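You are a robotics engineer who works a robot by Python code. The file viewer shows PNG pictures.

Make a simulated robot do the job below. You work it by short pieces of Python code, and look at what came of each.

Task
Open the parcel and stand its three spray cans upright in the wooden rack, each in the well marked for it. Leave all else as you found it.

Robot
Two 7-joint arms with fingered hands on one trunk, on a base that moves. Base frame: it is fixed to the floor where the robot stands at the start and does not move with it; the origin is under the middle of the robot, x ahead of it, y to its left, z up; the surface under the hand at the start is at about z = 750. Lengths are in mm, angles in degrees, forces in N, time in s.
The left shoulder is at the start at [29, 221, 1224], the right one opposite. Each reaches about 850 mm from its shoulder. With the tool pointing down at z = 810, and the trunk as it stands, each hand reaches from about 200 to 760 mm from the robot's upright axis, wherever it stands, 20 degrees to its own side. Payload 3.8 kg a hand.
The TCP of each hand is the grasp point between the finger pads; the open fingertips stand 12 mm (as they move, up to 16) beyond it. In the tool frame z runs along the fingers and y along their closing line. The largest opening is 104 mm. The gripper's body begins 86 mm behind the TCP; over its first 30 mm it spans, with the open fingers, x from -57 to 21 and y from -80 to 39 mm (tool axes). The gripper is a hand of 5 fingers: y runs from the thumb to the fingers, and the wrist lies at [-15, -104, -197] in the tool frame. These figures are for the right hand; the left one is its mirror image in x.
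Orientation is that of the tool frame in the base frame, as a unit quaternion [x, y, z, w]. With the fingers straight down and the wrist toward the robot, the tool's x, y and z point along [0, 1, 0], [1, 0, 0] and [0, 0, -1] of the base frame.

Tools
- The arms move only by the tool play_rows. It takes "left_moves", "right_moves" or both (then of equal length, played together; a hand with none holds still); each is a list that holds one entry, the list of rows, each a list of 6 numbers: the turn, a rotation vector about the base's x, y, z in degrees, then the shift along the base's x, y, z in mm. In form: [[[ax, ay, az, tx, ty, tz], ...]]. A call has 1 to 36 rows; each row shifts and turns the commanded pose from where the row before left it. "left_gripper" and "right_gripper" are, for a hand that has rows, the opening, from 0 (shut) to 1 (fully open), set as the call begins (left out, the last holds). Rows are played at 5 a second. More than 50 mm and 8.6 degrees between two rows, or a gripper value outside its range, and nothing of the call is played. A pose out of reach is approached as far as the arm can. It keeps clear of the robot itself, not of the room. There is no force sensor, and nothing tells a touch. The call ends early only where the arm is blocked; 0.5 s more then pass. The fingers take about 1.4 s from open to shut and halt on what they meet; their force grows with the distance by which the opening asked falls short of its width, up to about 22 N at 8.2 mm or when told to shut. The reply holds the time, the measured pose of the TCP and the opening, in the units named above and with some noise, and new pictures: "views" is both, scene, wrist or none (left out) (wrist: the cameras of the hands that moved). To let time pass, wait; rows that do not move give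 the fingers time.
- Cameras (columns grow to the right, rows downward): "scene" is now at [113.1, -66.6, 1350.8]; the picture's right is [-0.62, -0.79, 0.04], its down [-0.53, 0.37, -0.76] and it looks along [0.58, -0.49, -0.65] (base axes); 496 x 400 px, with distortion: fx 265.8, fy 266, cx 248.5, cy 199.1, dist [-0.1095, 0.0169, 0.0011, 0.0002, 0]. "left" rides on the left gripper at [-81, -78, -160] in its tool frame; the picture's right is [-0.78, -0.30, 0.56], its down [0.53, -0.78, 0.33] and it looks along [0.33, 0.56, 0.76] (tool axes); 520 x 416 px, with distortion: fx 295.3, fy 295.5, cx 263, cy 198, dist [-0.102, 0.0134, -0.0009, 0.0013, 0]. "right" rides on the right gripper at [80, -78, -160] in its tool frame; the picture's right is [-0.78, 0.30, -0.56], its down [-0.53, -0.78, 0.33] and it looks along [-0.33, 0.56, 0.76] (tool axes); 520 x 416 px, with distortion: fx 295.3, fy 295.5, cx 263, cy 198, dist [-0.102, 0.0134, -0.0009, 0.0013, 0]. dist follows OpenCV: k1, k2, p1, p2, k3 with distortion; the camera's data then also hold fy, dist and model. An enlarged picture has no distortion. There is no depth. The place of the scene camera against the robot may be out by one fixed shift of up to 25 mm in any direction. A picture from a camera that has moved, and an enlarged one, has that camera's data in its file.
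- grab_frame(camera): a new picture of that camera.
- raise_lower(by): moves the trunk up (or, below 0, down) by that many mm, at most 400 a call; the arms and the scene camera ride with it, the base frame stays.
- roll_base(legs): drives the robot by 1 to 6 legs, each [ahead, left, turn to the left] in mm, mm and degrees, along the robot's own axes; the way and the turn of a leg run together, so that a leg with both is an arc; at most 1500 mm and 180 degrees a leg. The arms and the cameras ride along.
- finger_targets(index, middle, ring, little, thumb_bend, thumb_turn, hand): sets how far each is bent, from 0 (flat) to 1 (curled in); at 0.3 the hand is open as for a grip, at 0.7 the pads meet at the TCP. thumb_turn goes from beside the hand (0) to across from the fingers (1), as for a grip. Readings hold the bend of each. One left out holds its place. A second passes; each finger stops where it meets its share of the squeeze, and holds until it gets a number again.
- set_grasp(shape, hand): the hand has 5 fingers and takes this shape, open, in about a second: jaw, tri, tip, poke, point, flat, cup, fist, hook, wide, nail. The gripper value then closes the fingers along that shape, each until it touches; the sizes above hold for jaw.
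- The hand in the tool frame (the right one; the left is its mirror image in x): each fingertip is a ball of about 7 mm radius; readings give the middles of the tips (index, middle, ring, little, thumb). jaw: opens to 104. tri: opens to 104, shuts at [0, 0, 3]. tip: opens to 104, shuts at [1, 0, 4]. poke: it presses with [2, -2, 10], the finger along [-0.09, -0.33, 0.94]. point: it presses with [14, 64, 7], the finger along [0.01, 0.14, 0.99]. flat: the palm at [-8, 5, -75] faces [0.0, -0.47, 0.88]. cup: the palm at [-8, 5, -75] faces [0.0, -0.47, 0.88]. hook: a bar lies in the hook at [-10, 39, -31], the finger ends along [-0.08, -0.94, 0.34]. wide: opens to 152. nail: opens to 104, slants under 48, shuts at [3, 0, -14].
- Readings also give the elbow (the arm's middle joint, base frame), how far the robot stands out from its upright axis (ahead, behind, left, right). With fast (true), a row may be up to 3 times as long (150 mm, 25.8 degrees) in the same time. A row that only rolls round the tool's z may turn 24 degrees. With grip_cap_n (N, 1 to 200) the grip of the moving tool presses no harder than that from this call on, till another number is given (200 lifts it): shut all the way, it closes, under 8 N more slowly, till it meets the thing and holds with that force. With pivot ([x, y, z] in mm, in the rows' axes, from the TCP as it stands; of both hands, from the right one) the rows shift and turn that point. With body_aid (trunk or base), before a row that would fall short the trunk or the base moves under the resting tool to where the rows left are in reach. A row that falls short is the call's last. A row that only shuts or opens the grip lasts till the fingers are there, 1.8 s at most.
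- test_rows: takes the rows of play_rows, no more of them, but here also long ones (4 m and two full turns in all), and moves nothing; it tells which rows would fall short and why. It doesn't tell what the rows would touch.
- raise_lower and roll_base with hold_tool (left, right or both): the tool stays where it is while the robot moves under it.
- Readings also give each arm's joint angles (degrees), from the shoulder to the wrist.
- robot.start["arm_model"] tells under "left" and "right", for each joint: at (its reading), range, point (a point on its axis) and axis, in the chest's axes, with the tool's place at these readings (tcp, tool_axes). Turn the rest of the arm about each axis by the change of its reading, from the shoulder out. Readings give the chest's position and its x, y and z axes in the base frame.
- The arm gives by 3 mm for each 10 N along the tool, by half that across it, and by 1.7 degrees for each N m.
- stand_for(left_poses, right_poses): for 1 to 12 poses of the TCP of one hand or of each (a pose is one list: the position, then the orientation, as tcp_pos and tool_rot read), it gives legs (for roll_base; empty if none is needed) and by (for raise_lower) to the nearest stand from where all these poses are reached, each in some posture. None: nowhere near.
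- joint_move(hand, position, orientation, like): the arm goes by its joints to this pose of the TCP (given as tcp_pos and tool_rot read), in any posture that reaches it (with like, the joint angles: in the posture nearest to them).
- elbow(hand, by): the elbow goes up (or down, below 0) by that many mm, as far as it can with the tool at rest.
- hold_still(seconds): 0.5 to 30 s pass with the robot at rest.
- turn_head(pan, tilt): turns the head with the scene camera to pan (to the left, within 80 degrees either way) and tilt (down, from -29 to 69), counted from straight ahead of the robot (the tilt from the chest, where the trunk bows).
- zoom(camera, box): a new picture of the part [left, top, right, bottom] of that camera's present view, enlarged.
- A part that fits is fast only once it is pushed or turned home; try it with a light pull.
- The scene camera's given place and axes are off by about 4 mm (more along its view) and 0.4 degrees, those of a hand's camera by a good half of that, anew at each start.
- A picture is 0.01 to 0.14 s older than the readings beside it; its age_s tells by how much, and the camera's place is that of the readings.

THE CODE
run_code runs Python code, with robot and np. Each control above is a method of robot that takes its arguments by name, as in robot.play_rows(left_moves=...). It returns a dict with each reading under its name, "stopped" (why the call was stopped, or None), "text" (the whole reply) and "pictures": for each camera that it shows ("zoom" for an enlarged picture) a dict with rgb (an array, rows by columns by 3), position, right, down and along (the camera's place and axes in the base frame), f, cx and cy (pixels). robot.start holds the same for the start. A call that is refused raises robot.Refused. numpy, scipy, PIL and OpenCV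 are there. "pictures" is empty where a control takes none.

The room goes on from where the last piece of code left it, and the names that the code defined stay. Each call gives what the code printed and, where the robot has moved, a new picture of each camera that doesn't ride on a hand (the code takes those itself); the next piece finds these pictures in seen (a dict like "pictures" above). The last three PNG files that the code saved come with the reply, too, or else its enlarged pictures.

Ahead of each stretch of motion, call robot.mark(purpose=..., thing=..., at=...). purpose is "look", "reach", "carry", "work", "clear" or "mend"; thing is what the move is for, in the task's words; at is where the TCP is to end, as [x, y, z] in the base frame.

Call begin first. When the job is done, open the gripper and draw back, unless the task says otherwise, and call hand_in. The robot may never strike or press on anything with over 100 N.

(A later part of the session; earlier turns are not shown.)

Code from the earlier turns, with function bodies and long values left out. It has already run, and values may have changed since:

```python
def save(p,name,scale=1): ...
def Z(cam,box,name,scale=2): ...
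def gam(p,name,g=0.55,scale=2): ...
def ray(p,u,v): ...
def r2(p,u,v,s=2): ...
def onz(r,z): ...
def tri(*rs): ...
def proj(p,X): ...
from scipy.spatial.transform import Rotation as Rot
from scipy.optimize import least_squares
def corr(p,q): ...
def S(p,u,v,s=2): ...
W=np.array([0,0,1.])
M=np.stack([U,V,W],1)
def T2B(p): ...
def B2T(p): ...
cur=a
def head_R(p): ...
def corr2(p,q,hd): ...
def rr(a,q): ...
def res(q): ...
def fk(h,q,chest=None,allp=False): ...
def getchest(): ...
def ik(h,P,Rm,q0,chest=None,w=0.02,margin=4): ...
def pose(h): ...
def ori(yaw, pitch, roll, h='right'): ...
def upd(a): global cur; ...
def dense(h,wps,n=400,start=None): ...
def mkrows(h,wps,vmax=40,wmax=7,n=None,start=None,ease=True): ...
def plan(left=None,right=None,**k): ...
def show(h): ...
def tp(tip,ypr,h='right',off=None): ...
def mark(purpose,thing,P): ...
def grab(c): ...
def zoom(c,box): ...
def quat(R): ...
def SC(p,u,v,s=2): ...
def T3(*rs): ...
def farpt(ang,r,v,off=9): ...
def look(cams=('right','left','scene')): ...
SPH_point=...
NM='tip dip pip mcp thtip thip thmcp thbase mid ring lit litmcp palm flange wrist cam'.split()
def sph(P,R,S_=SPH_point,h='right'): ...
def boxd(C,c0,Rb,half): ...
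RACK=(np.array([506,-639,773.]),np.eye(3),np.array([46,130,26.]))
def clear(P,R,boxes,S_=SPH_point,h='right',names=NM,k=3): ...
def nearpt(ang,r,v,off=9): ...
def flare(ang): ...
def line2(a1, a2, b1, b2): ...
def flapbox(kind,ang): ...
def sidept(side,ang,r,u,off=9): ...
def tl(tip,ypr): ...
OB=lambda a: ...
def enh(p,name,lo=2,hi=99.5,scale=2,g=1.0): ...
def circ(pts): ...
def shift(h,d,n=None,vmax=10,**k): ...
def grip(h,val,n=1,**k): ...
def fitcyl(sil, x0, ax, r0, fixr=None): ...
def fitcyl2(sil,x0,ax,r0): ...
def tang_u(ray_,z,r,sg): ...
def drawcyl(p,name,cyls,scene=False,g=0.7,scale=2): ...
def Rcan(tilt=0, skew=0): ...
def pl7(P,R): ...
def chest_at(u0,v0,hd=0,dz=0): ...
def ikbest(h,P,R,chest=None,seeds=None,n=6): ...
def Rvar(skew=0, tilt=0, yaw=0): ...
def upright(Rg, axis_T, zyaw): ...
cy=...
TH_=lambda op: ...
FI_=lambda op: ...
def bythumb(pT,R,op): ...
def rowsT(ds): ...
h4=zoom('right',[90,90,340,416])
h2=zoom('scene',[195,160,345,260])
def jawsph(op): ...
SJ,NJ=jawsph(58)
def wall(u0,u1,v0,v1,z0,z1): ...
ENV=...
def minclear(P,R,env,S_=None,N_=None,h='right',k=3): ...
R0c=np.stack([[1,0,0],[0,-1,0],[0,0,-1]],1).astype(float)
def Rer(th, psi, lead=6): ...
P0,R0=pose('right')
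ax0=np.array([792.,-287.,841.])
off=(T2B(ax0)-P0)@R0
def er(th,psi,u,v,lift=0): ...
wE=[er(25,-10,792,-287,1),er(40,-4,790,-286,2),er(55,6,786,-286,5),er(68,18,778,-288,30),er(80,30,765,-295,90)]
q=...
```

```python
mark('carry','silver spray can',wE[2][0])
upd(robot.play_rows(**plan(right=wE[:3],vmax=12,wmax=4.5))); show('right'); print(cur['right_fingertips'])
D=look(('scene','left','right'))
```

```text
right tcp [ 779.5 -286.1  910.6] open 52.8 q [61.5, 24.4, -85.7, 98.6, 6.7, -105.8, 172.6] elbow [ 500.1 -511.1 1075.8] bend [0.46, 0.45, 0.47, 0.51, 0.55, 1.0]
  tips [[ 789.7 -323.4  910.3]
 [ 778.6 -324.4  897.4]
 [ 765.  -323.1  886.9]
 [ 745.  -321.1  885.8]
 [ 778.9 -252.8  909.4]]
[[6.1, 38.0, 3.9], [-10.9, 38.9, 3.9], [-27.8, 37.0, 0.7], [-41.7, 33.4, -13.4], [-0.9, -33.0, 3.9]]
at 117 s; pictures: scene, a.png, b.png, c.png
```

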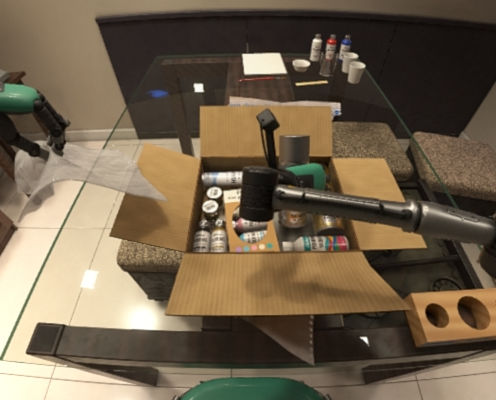

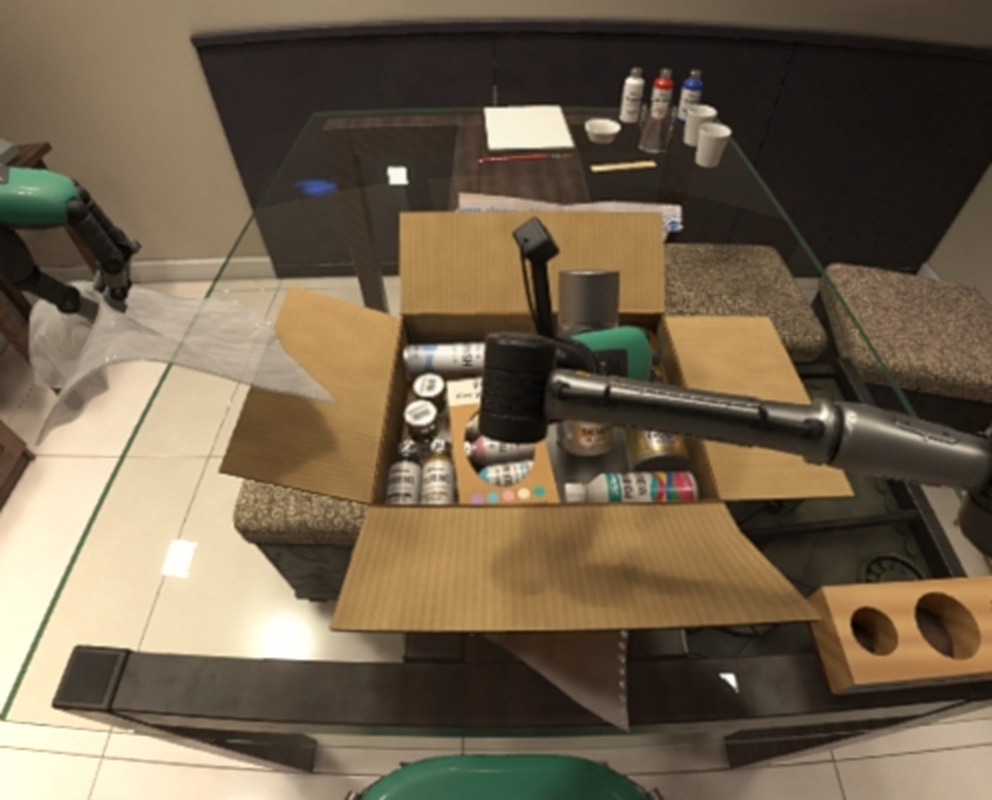

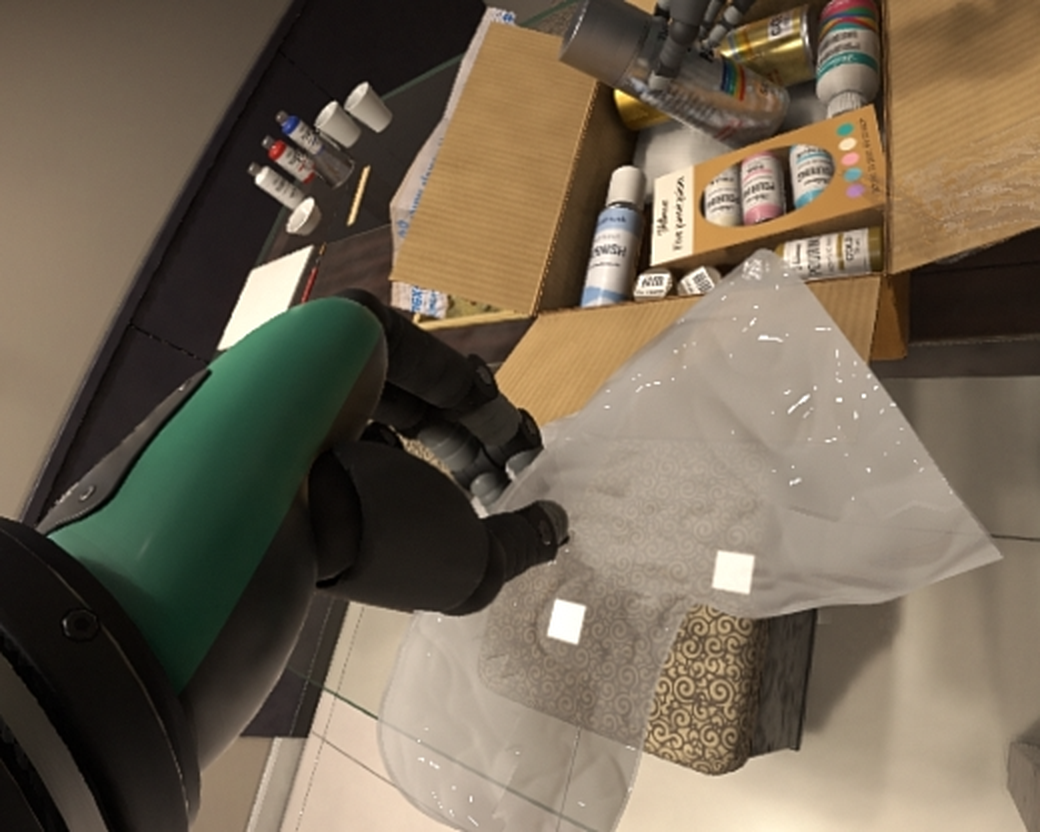

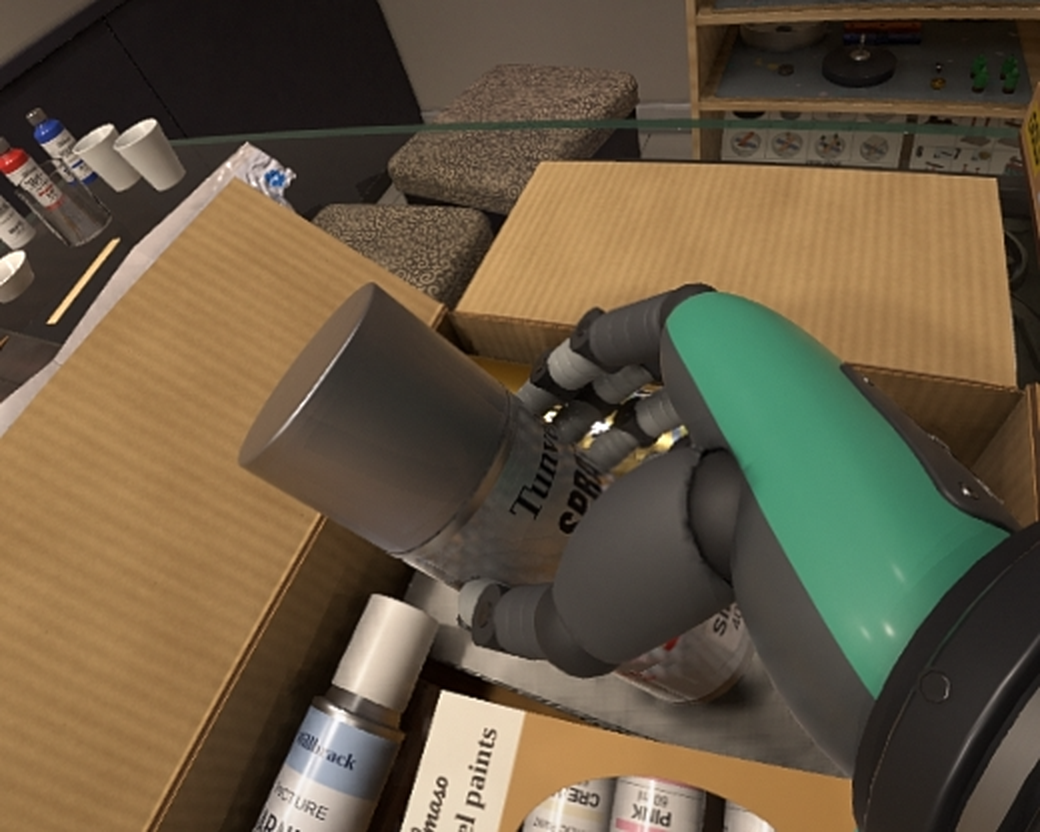

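```python
def withcan(S_,N_,off,axis,R_=32.5,below=113,L=194):
    ts=np.linspace(-below+8,L-below-8,8); return np.r_[S_,[list(off+axis*t)+[R_+3] for t in ts]],N_+['can%d:'%i for i in range(8)]
axT=Rer(0,0).T@T2B((1,0,0)); print(axT)
SC_,NC_=withcan(SJ,NJ,off,axT)
def erz(th,psi,u,v,z): R=Rer(th,psi); return (T2B((u,v,z))-R@off,R)
wC=[er(67,19,778,-290,30),erz(77,32,760,-305,990),erz(85,44,700,-400,1062),erz(90,50,570,-560,1055),erz(90,50,512,-625,990),erz(90,50,506,-631,945)]
q=cur['right_joint angles']
Pd,Rd=dense('right',wC,n=16)
for P,R in zip(Pd,Rd.as_matrix()):
    q,e1,e2=ik('right',P,R,q,margin=0); print(B2T(P),q,round(e1,1),minclear(P,R,ENV,SC_,NC_))
print(robot.test_rows(**plan(right=wC+[erz(90,50,506,-631,867)],vmax=30,wmax=6))['text'])
```

```text
[ 1.  -0.  -0.1]
[ 779.5 -286.1  910.6] [  60.7   24.4  -84.9   98.5    6.  -105.7  172. ] 0.0 table/can0:34 wR/l2:64 R/l2:64
[ 776.  -287.8  919.7] [  56.8   29.6  -83.   105.1   -1.7 -100.3  172. ] 0.0 table/can0:38 wR/l2:60 R/l2:60
[ 770.5 -291.2  934.7] [ 52.6  35.2 -80.4 111.4  -8.8 -94.2 172. ] 0.0 table/can0:50 R/l3:60 wR/l3:60
[ 763.8 -296.4  956.7] [ 49.6  41.6 -78.2 117.8 -13.9 -87.1 172. ] 0.0 R/l3:67 wR/can0:67 table/can0:69
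[ 754.4 -305.9  986.3] [ 46.2  49.3 -74.5 124.5 -17.9 -78.8 172. ] 0.0 wR/can0:61 R/can0:61 wN/can0:83
[ 740.1 -324.8 1015.2] [ 41.6  58.  -68.8 131.2 -19.5 -71.  172. ] 0.0 wR/can0:53 R/can0:53 wN/can0:81
[ 719.6 -360.5 1046.3] [ 25.5  69.3 -50.6 138.3 -19.7 -59.9 172. ] 0.0 R/can0:49 wR/can0:50 wN/can0:83
[ 696.  -399.9 1064. ] [-20.3  72.2  -3.9 142.  -22.2 -43.8 172. ] 0.0 R/can0:50 wR/can0:56 wN/can0:82
[ 670.4 -435.5 1064.2] [-45.3  60.2  21.5 143.2 -21.6 -28.4 164.9] 0.0 R/can0:37 wR/can0:61 near/can0:70
[ 641.1 -473.  1063.3] [-58.3  50.2  35.  143.  -21.6 -14.1 163.3] 0.0 R/can0:23 near/can0:68 wR/can0:77
[ 610.4 -510.4 1061.5] [-64.9  40.9  43.1 140.8 -21.8   0.3 163.1] 0.0 R/can0:7 near/can0:81 wR/can0:101
[ 580.4 -545.9 1058.9] [-66.   32.5  47.9 136.8 -27.8  14.2 168.6] 0.0 R/can0:14 near/can0:101 rack/can0:121
[ 552.6 -578.2 1053.6] [-66.   27.2  51.4 131.9 -26.8  25.3 167.4] 0.0 R/can0:45 rack/can0:113 near/can0:125
[ 523.5 -611.1 1028.1] [-64.6  23.7  51.6 124.4 -25.6  35.  163.8] 0.0 R/can0:82 rack/can0:87 table/can0:138
[ 504.3 -632.   992. ] [-61.5  22.3  49.1 116.3 -25.5  41.8 159.4] 0.0 rack/can0:51 table/can0:102 R/can1:110
[ 498.2 -638.   946.8] [-56.6  21.8  44.3 108.5 -26.5  45.8 154.5] 0.0 rack/can0:6 table/can0:56 R/can3:118
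every row is in reach
right fingertips at the last pose, as now bent (base frame): [[283.0, -797.0, 874.0], [282.0, -799.0, 857.0], [276.0, -800.0, 840.0], [262.0, -805.0, 828.0], [245.0, -737.0, 867.0]]
at 117 s; pictures: scene
```

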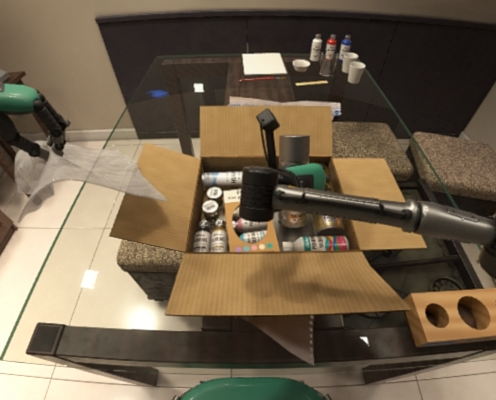

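```python
wC=[er(67,19,780,-290,30),erz(76,33,772,-325,990),erz(84,47,750,-440,1060),erz(89,56,680,-585,1055),erz(90,58,560,-636,1005),erz(90,58,506,-631,940)]
q=cur['right_joint angles']
Pd,Rd=dense('right',wC,n=12)
for P,R in zip(Pd,Rd.as_matrix()):
    q,e1,e2=ik('right',P,R,q,margin=0); print(B2T(P),q,round(e1,1),minclear(P,R,ENV,SC_,NC_))
t=robot.test_rows(**plan(right=wC+[erz(90,58,506,-631,867)],vmax=30,wmax=6)); print(t['text'])
if 'every row' in t['text']:
    mark('carry','silver spray can',wC[-1][0])
    upd(robot.play_rows(**plan(right=wC[:2],vmax=20,wmax=5))); show('right'); print(cur['right_fingertips'])
    D=look(('scene','right'))
```

```text
[ 779.5 -286.1  910.6] [  60.7   24.4  -84.9   98.5    6.  -105.7  172. ] 0.0 table/can0:34 wR/l2:64 R/l2:64
[ 774.9 -289.   925.6] [ 55.2  31.9 -82.  107.6  -4.6 -97.8 172. ] 0.0 table/can0:42 R/l3:60 wR/l3:60
[ 768.6 -298.3  952.4] [ 50.7  41.1 -78.7 116.5 -12.3 -87.3 172. ] 0.0 R/l2:64 wR/l2:64 table/can0:65
[ 763.4 -328.4  992.9] [ 45.4  54.8 -71.4 125.2 -15.6 -71.4 172. ] 0.0 wR/can0:41 R/can0:41 near/wrist92
[ 755.9 -377.5 1034.4] [ 33.6  69.3 -55.2 130.8 -14.2 -54.1 172. ] 0.0 R/can0:31 wR/can0:32 wN/can0:104
[ 744.1 -439.5 1062.2] [-14.1  75.4  -3.3 130.4 -14.6 -30.7 172. ] 0.0 R/can0:34 wR/can0:60 near/can0:116
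[ 725.5 -504.8 1061.8] [-41.4  67.2  27.2 124.9 -12.4  -9.5 166.2] 0.0 R/can0:10 wR/can0:97 near/can0:124
[ 697.2 -569.7 1059.2] [-51.   60.8  39.6 117.  -14.1  10.  166.4] 0.0 R/can0:15 wR/can0:148 near/can0:150
[ 651.3 -603.5 1052.9] [-56.4  53.2  46.1 114.2 -15.5  23.3 165. ] 0.0 R/can0:40 rack/can0:145 near/can0:161
[ 590.8 -629.7 1029.6] [-60.4  44.   48.9 111.7 -16.2  35.3 161.2] 0.0 R/can0:63 rack/can0:96 table/can0:139
[ 540.6 -646.8  995.7] [-61.   37.9  47.6 106.7 -16.4  45.4 156. ] 0.0 rack/can0:54 R/can1:98 table/can0:105
[ 499.3 -639.   941.8] [-59.1  32.3  41.7 101.8 -17.8  51.8 148.8] 0.0 rack/can0:0 table/can0:52 R/can3:118
every row is in reach
right fingertips at the last pose, as now bent (base frame): [[287.0, -795.0, 874.0], [286.0, -797.0, 857.0], [281.0, -798.0, 841.0], [268.0, -805.0, 828.0], [241.0, -740.0, 867.0]]
right tcp [ 763.5 -329.2  993.1] open 52.7 q [39.6, 53.8, -65.0, 125.4, -16.3, -70.2, 168.5] elbow [ 386.4 -633.7 1074.9] bend [0.46, 0.46, 0.47, 0.51, 0.55, 1.0]
  tips [[ 789.2 -359.5  992.2]
 [ 783.5 -360.3  976.4]
 [ 774.4 -361.3  961.7]
 [ 756.9 -366.7  953.4]
 [ 748.3 -299.6  996.9]]
[[5.9, 39.1, 4.0], [-10.9, 38.9, 3.9], [-27.8, 37.0, 0.7], [-41.7, 33.4, -13.4], [0.2, -33.3, 3.0]]
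at 119 s; pictures: scene, a.png, b.png
```

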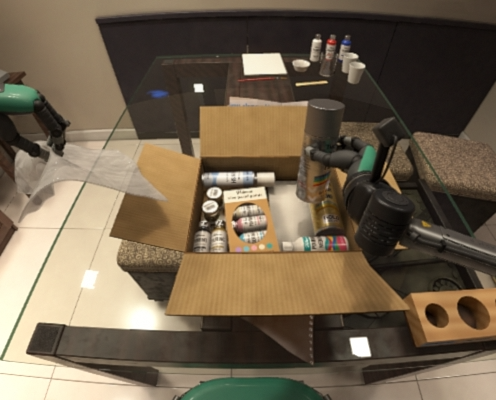

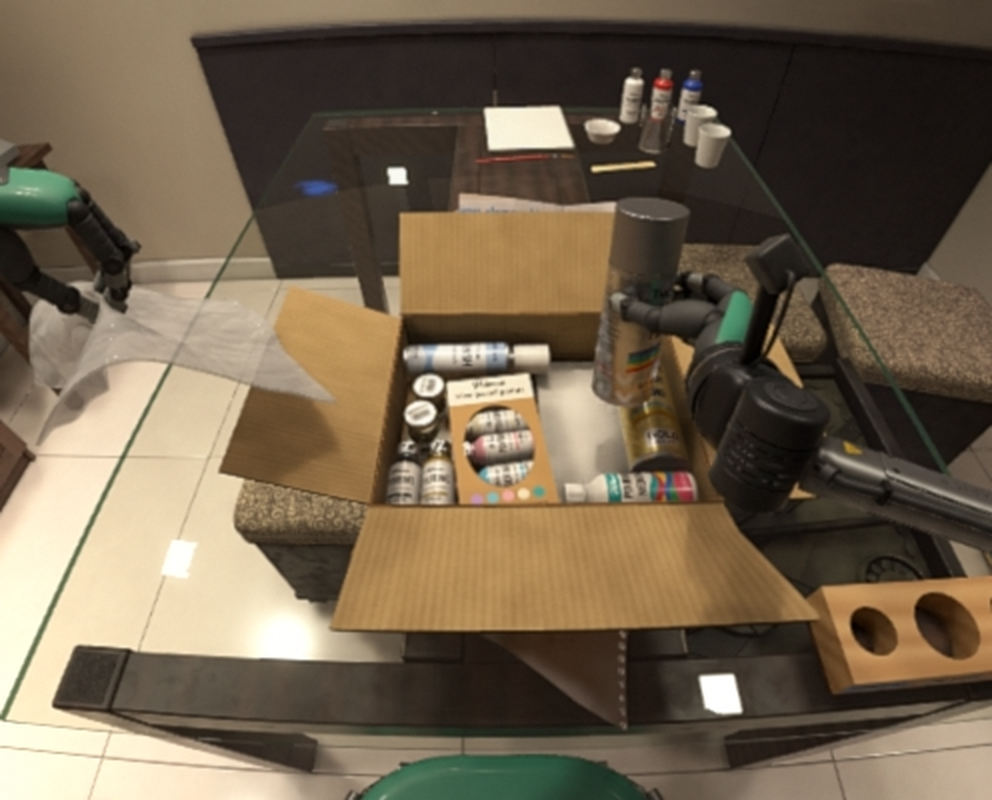

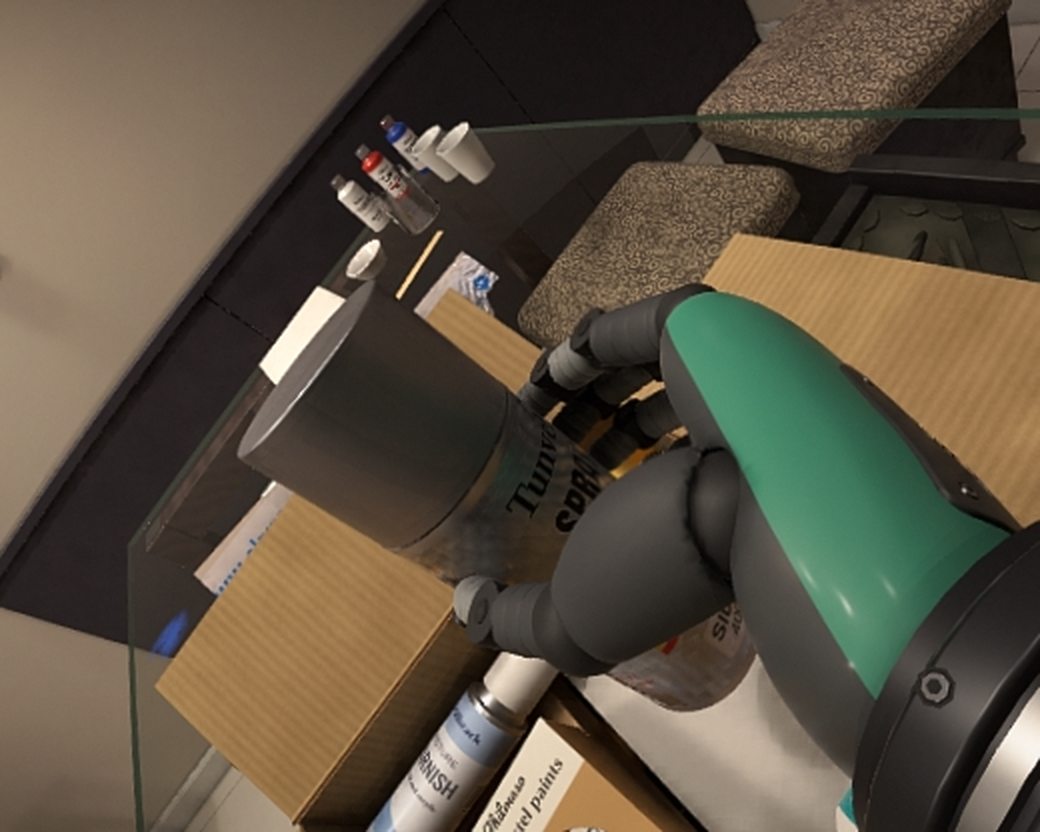

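```python
def canT(P,R,off,axis,below=113,L=194): return B2T(P+R@(off-axis*below)),B2T(P+R@(off+axis*(L-below)))
e1_=zoom('scene',[265,92,385,210]); e2_=zoom('right',[105,125,395,370]); PE=pose('right')
a,b=canT(*PE,off,axT); print(a,b)
drawcyl(e1_,'a.png',[(a,b,32.5)],True,g=0.55); drawcyl(e2_,'b.png',[(a,b,32.5)],g=0.55)
```

```text
[ 744.6 -324.5  879.5] [ 792.1 -324.8 1067.6]
at 119 s; pictures: a.png, b.png
```

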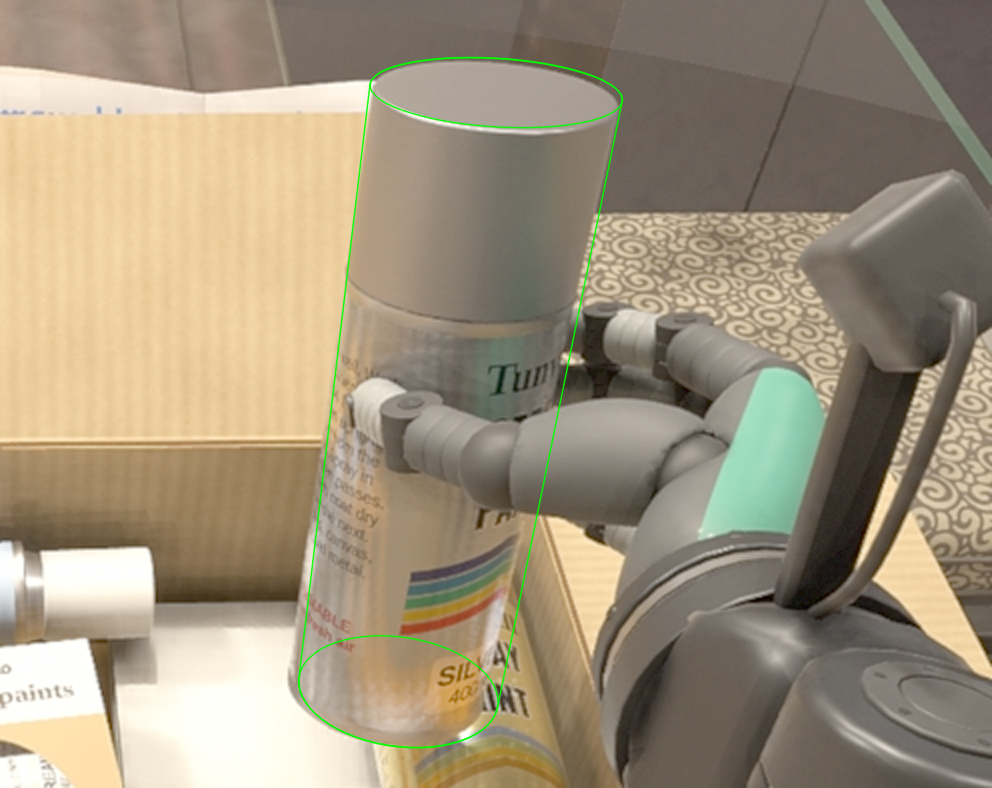

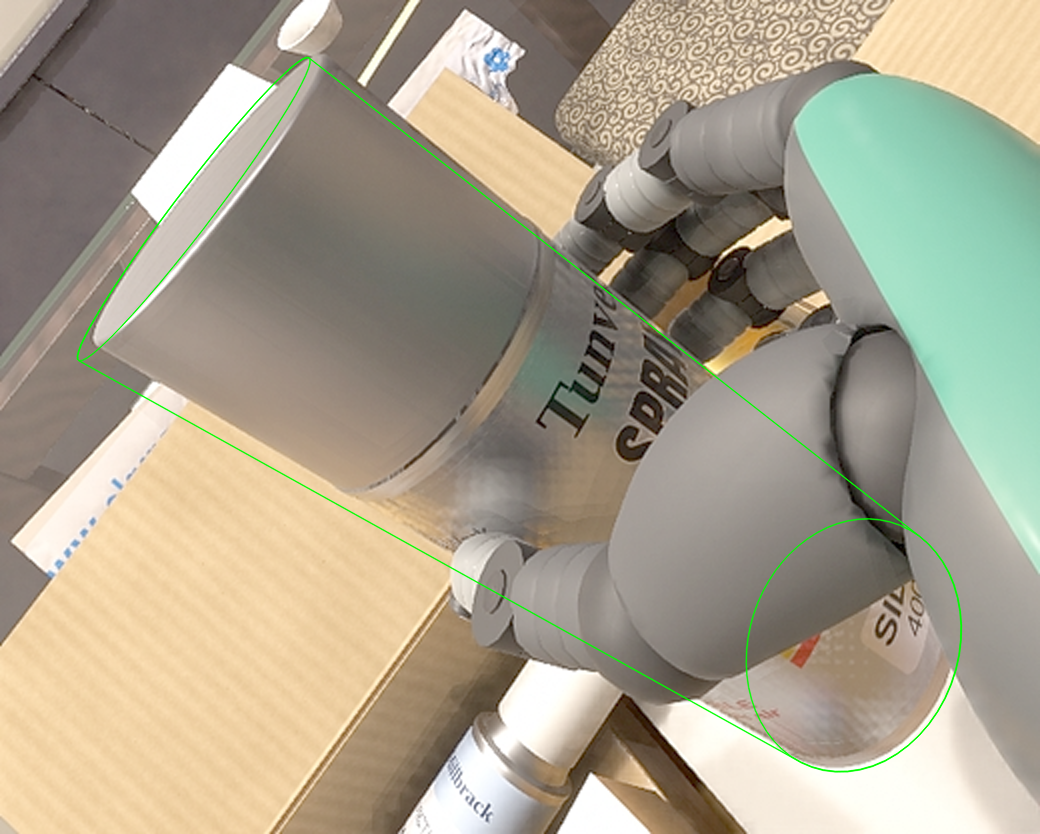

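```python
mark('carry','silver spray can',wC[-1][0])
upd(robot.play_rows(**plan(right=wC[2:],vmax=32,wmax=5))); show('right'); print(cur['right_fingertips'])
upd(robot.turn_head(pan=-42,tilt=50))
D=look(('scene','right'))
```

```text
right tcp [ 498.8 -638.9  941.8] open 53.4 q [-61.9, 34.6, 40.9, 102.1, -12.4, 50.9, 144.7] elbow [  63.5 -595.  1111.2] bend [0.46, 0.46, 0.48, 0.51, 0.58, 1.0]
  tips [[ 533.6 -655.7  946.2]
 [ 533.2 -657.4  930.7]
 [ 529.1 -660.9  914.2]
 [ 517.9 -671.7  901.8]
 [ 473.9 -619.6  940.7]]
[[4.6, 38.4, 3.9], [-10.9, 38.9, 3.9], [-27.9, 37.2, 0.4], [-41.7, 33.4, -13.4], [-0.6, -31.4, 3.2]]
at 125 s; pictures: scene, a.png, b.png
```

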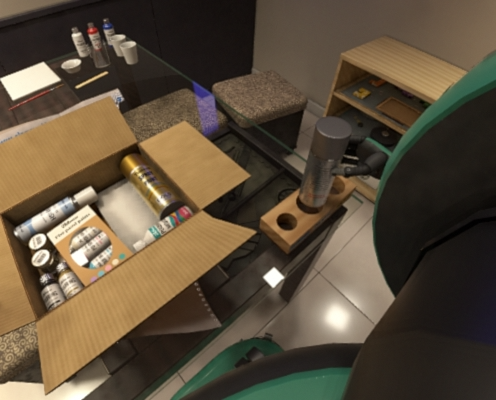

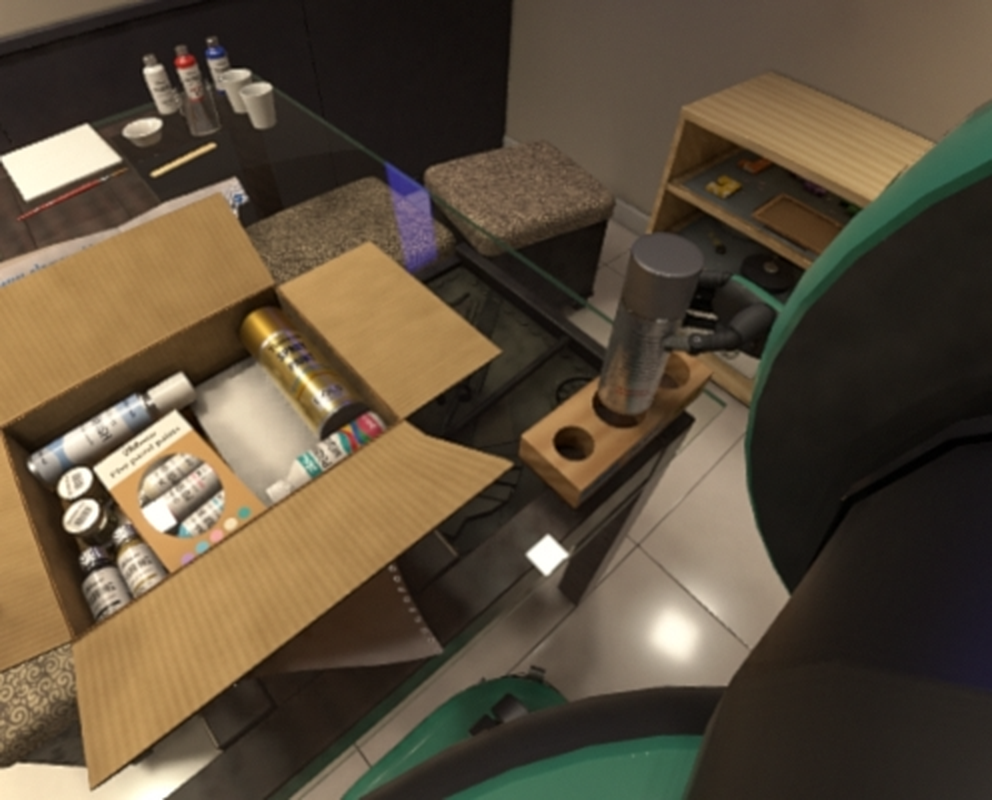

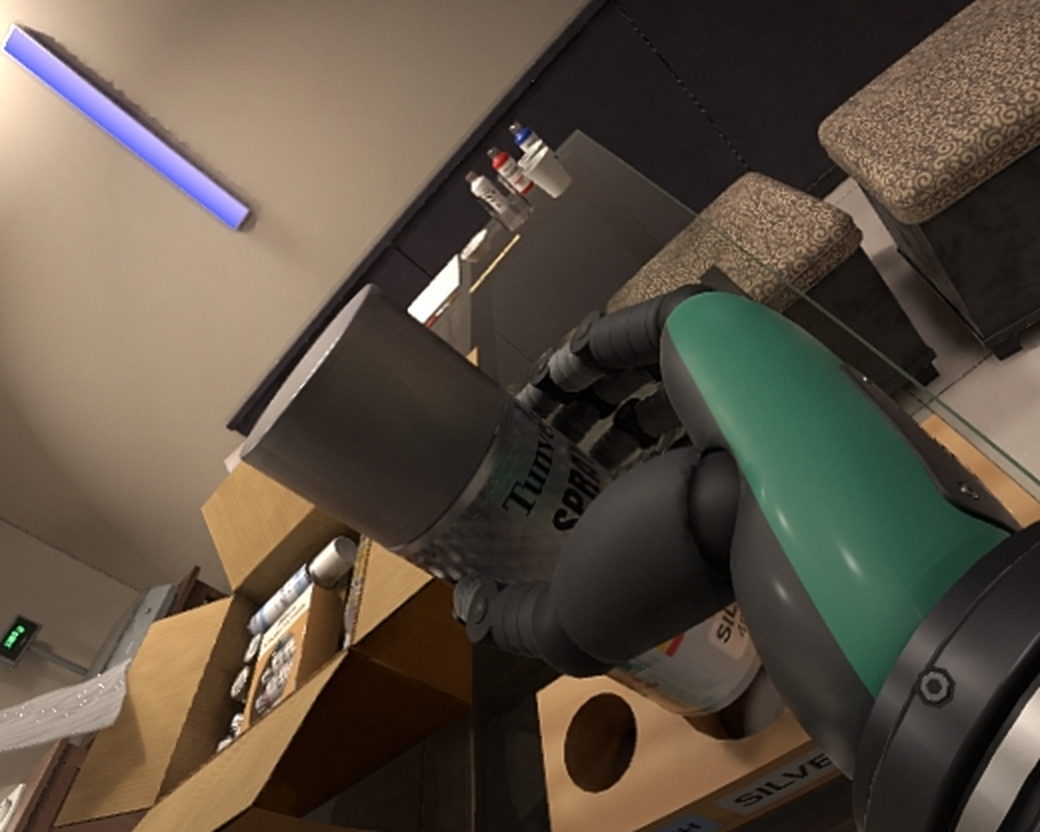

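```python
f1=zoom('scene',[250,108,370,258]); f2=zoom('right',[260,296,430,416]); f3=zoom('right',[105,125,395,370]); f4=zoom('scene',[255,165,360,255]); PE=pose('right')
a,b=canT(*PE,off,axT); print(a,b)
WELL={'V':(506,-549.5,24),'S':(506,-630.7,34),'G':(506,-721,34)}; ZR=798.5
wells=[((u,v,ZR),(u,v,ZR+0.01),r_) for u,v,r_ in WELL.values()]
drawcyl(f1,'a.png',[(a,b,32.5)]+wells,True,g=0.55); drawcyl(f2,'b.png',[(a,b,32.5)]+wells,g=0.6); drawcyl(f4,'c.png',[],True,g=0.55)
```

```text
[ 506.2 -631.2  827. ] [ 505.4 -631.  1021. ]
at 125 s; pictures: a.png, b.png, c.png
```

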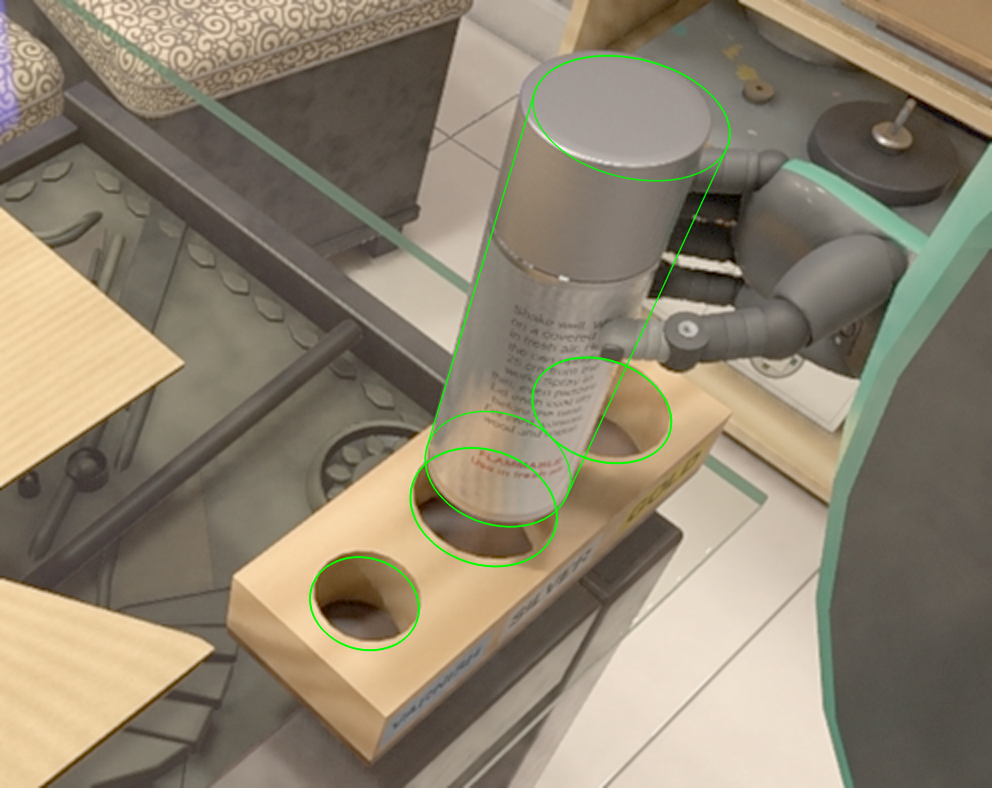

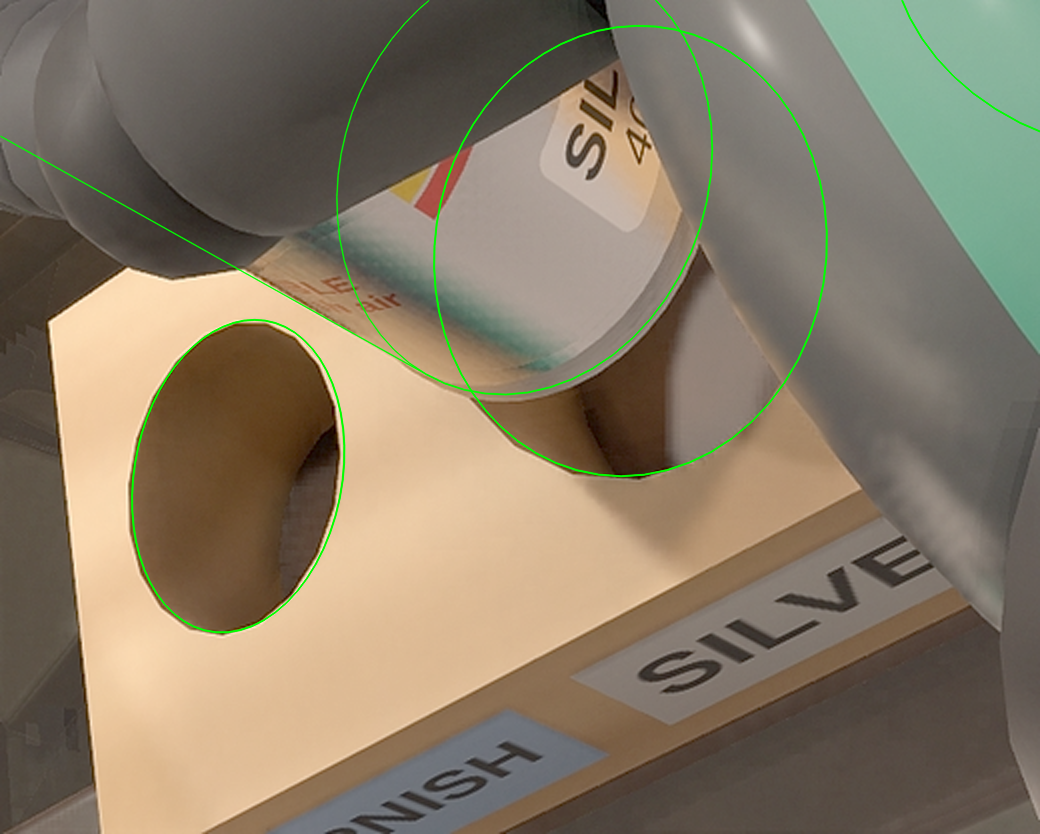

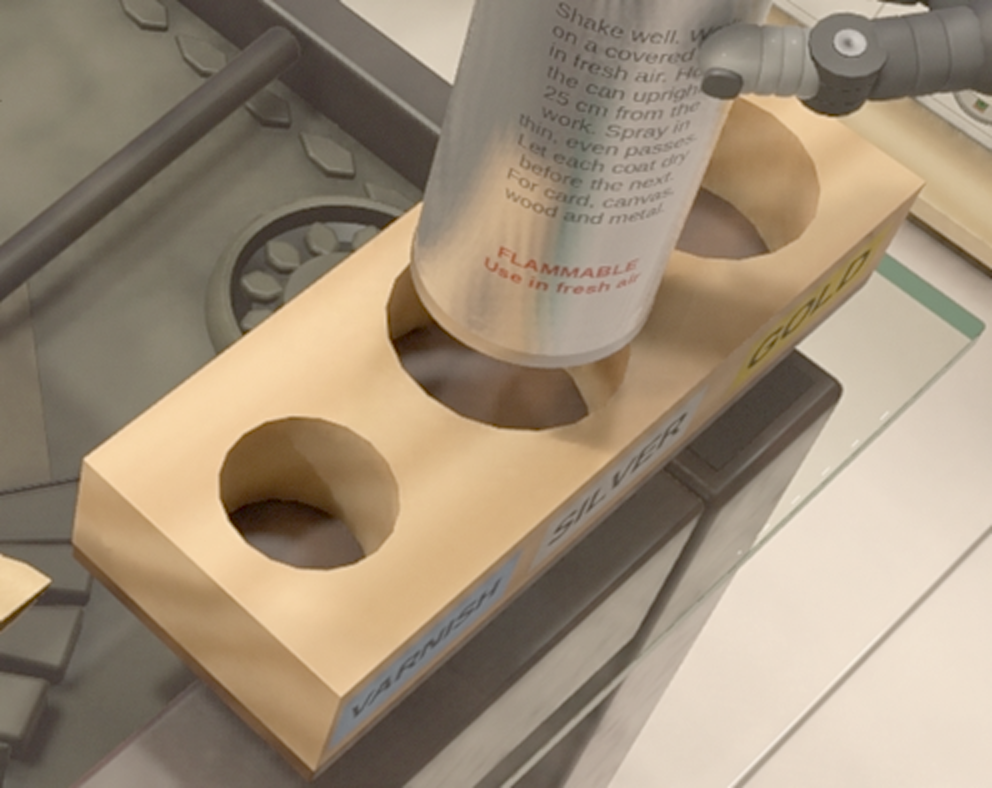

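```python
TT=np.linspace(0,2*np.pi,721)[:,None]
def d_circle(rayT,c,ax,r_):
    o,e=rayT; e1=np.cross(ax,[0.3,0.5,0.81]); e1/=np.linalg.norm(e1); e2=np.cross(ax,e1)
    pts=c+r_*(np.cos(TT)*e1+np.sin(TT)*e2); w=pts-o; w=w-np.outer(w@e,e); d=np.linalg.norm(w,axis=1); i=int(np.argmin(d[:-1]))
    t=w[(i+1)%720]-w[(i-1)%720]; n=np.cross(e,t); n/=np.linalg.norm(n); cc=(c-o)-((c-o)@e)*e
    if n@(w[i]-cc)<0: n=-n
    return -w[i]@n
def rT(r_,sh=0): return B2T(r_[0])+sh,B2T(r_[1])
def fitshift(items):
    def f(q): return [d_circle(rT(r_,q),np.array([*WELL[k][:2],ZR]),W,WELL[k][2]-0.3) for r_,k in items]+list(q*0.15)
    s=least_squares(f,np.zeros(3),diff_step=None,x_scale=1.0); return s.x,np.round(s.fun,1)
def fitcan(side,top,bot,a0,b0,R_=32.5,L=194,Rtop=None,Rbot=None):
    d0=(b0-a0)/np.linalg.norm(b0-a0); e1=np.cross(d0,[0.3,0.5,0.81]); e1/=np.linalg.norm(e1); e2=np.cross(d0,e1)
    def geo(p): d=d0+p[3]/100*e1+p[4]/100*e2; return a0+p[:3],d/np.linalg.norm(d)
    def f(p):
        a,d=geo(p); out=[]
        for o,e in side:
            n=np.cross(d,e); n/=np.linalg.norm(n); out.append(abs((o-a)@n)-R_)
        out+=[d_circle(r_,a+d*L,d,Rtop or R_-0.6) for r_ in top]+[d_circle(r_,a,d,Rbot or R_-0.3) for r_ in bot]
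        return np.array(out)
    s=least_squares(f,np.zeros(5)+1e-3,diff_step=None,loss='soft_l1',f_scale=0.7); a,d=geo(s.x)
    return a,d,np.round(s.fun,1)
it=[(SC(f4,*c),'V') for c in [(219,490),(250,431),(300,417),(370,443),(399,500),(380,550),(320,570),(255,550)]]+[(SC(f4,*c),'S') for c in [(386,315),(400,365),(460,415),(535,430),(600,412),(629,360)]]+[(SC(f4,*c),'G') for c in [(820,195),(795,240),(735,259),(790,135)]]
shS,e=fitshift(it); print('scene shift',shS,e)
it=[(r2(f2,*c),'V') for c in [(129,500),(165,370),(245,323),(310,355),(340,450),(300,575),(222,635),(150,590)]]+[(r2(f2,*c),'S') for c in [(473,399),(515,445),(572,473),(638,479),(700,457)]]
shH,e=fitshift(it); print('hand shift',shH,e)
side=[rT(SC(f4,*c),shS) for c in [(468,10),(440,140),(417,230),(662,280),(690,205)]]+[rT(SC(f1,*c),shS) for c in [(518,110),(493,225),(706,150),(668,245)]]
top=[rT(SC(f1,*c),shS) for c in [(545,62),(600,50),(670,70),(703,100)]]
bot=[rT(SC(f4,*c),shS) for c in [(413,275),(440,322),(500,358),(560,368),(615,353)]]+[rT(r2(f2,*c),shH) for c in [(440,385),(505,402),(580,385),(650,325),(698,245)]]
side+=[rT(r2(f2,*c),shH) for c in [(260,277),(370,345)]]
drawcyl(f3,'a.png',[],g=0.55)
a1,d1,e=fitcan(side,top,bot,a,b); print(a1,np.degrees(d1[:2]),e)
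drawcyl(f3,'a.png',[(a1-shH,a1+194*d1-shH,32.5)],g=0.55); drawcyl(f1,'b.png',[(a1-shS,a1+194*d1-shS,32.5)],True,g=0.55)
```

```text
scene shift [-2.4  5.5  3.8] [ 0.1  0.1  0.2  0.2  0.1  0.5 -0.2 -0.   0.1  0.2 -0.3 -0.4  0.7  0.2
  0.  -0.1 -0.3 -1.2 -0.4  0.8  0.6]
hand shift [ 0.9 -0.2 -1.4] [-0.2  0.7  0.1  0.2  0.4 -0.5  0.2 -0.2 -0.1  0.3  0.3  0.4  0.1  0.1
 -0.  -0.2]
[ 505.7 -631.4  824.8] [ 2.  -0.9] [ 1.2 -0.2 -0.3 -0.2 -0.7 -0.3 -2.2  0.1  0.2  0.1 -0.1  0.4  0.5 -0.3
 -0.9 -0.  -0.1 -0.3  0.1  0.3 -0.2  0.3  0.4 -0.2 -0.2]
at 125 s; pictures: a.png, b.png
```

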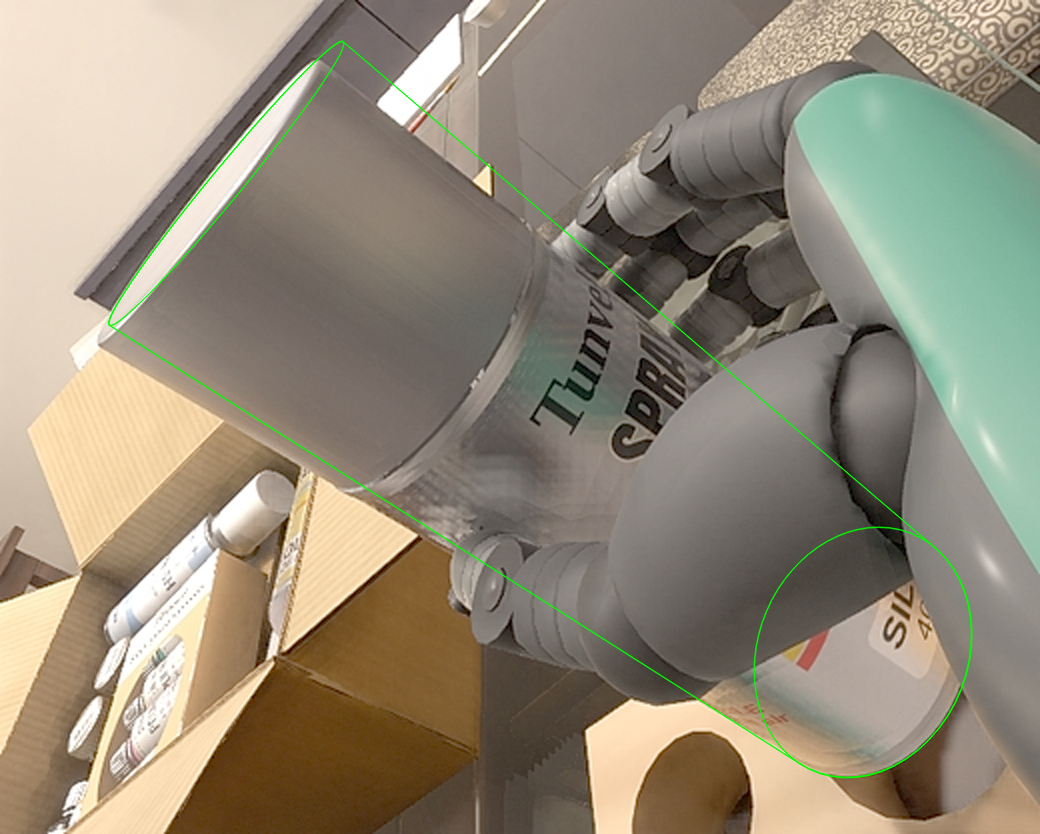

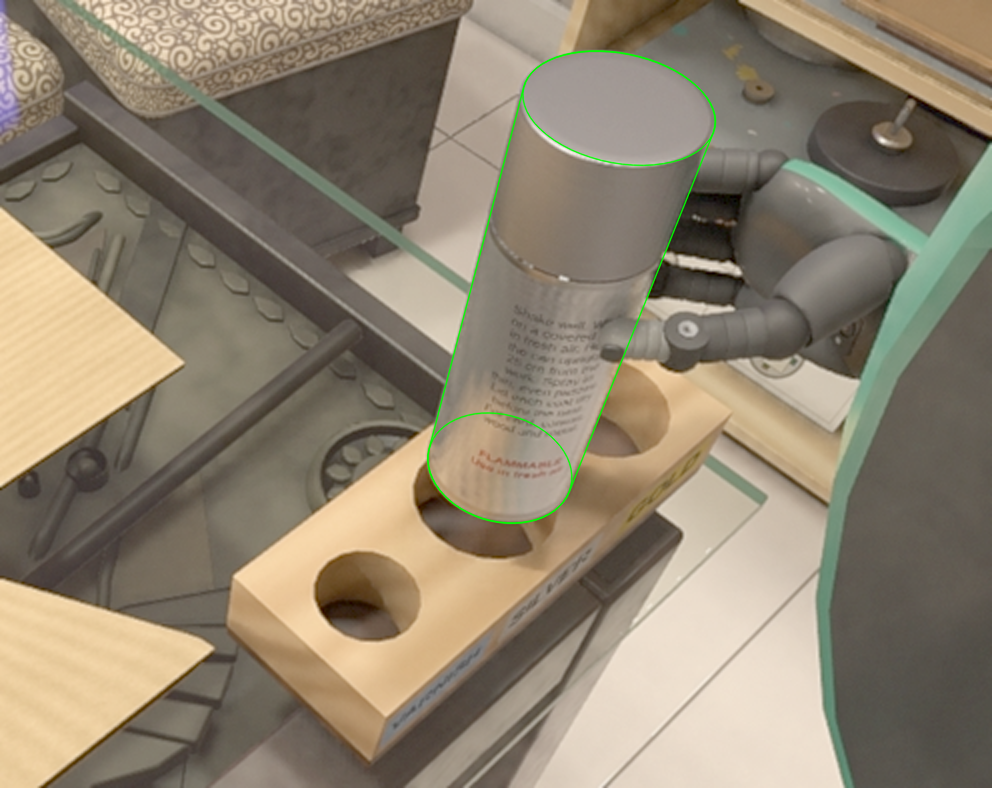

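```python
side2=side+[rT(r2(f3,*c),shH) for c in [(345,76),(440,150),(530,220),(125,366),(230,425),(340,487)]]
top2=top+[rT(r2(f3,*c),shH) for c in [(98,338),(319,60)]]
a1,d1,e=fitcan(side2,top2,bot,a,b,R_=32.2,Rtop=31.3,Rbot=32.2); print(a1,np.degrees(d1[:2]),e)
drawcyl(f3,'a.png',[(a1-shH,a1+194*d1-shH,32.3)],g=0.55); drawcyl(f1,'b.png',[(a1-shS,a1+194*d1-shS,32.3)],True,g=0.55)
# well floor from the far wall's foot in the varnish well
for zf in [752,755,758]: print(zf,[round(d_circle(rT(SC(f4,*c),shS),np.array([506,-549.5,zf]),W,23.7),1) for c in [(232,517),(270,499),(320,505),(362,548)]])
```

```text
[ 505.6 -631.4  825.8] [1.5 0.1] [ 1.5  0.2  0.1 -0.  -0.6 -0.1 -1.9 -0.1  0.  -0.4 -0.2 -0.4 -0.1  0.4
  0.8  0.3 -0.2  1.6  1.6  0.8  0.1  0.2  0.2  0.3  0.2 -0.1  0.3  0.4
 -0.2  0.3  0.6  0.3  0.4]
752 [np.float64(0.7), np.float64(2.7), np.float64(3.6), np.float64(1.7)]
755 [np.float64(-0.4), np.float64(1.2), np.float64(2.0), np.float64(0.5)]
758 [np.float64(-1.5), np.float64(-0.4), np.float64(0.3), np.float64(-0.7)]
at 125 s; pictures: a.png, b.png
```

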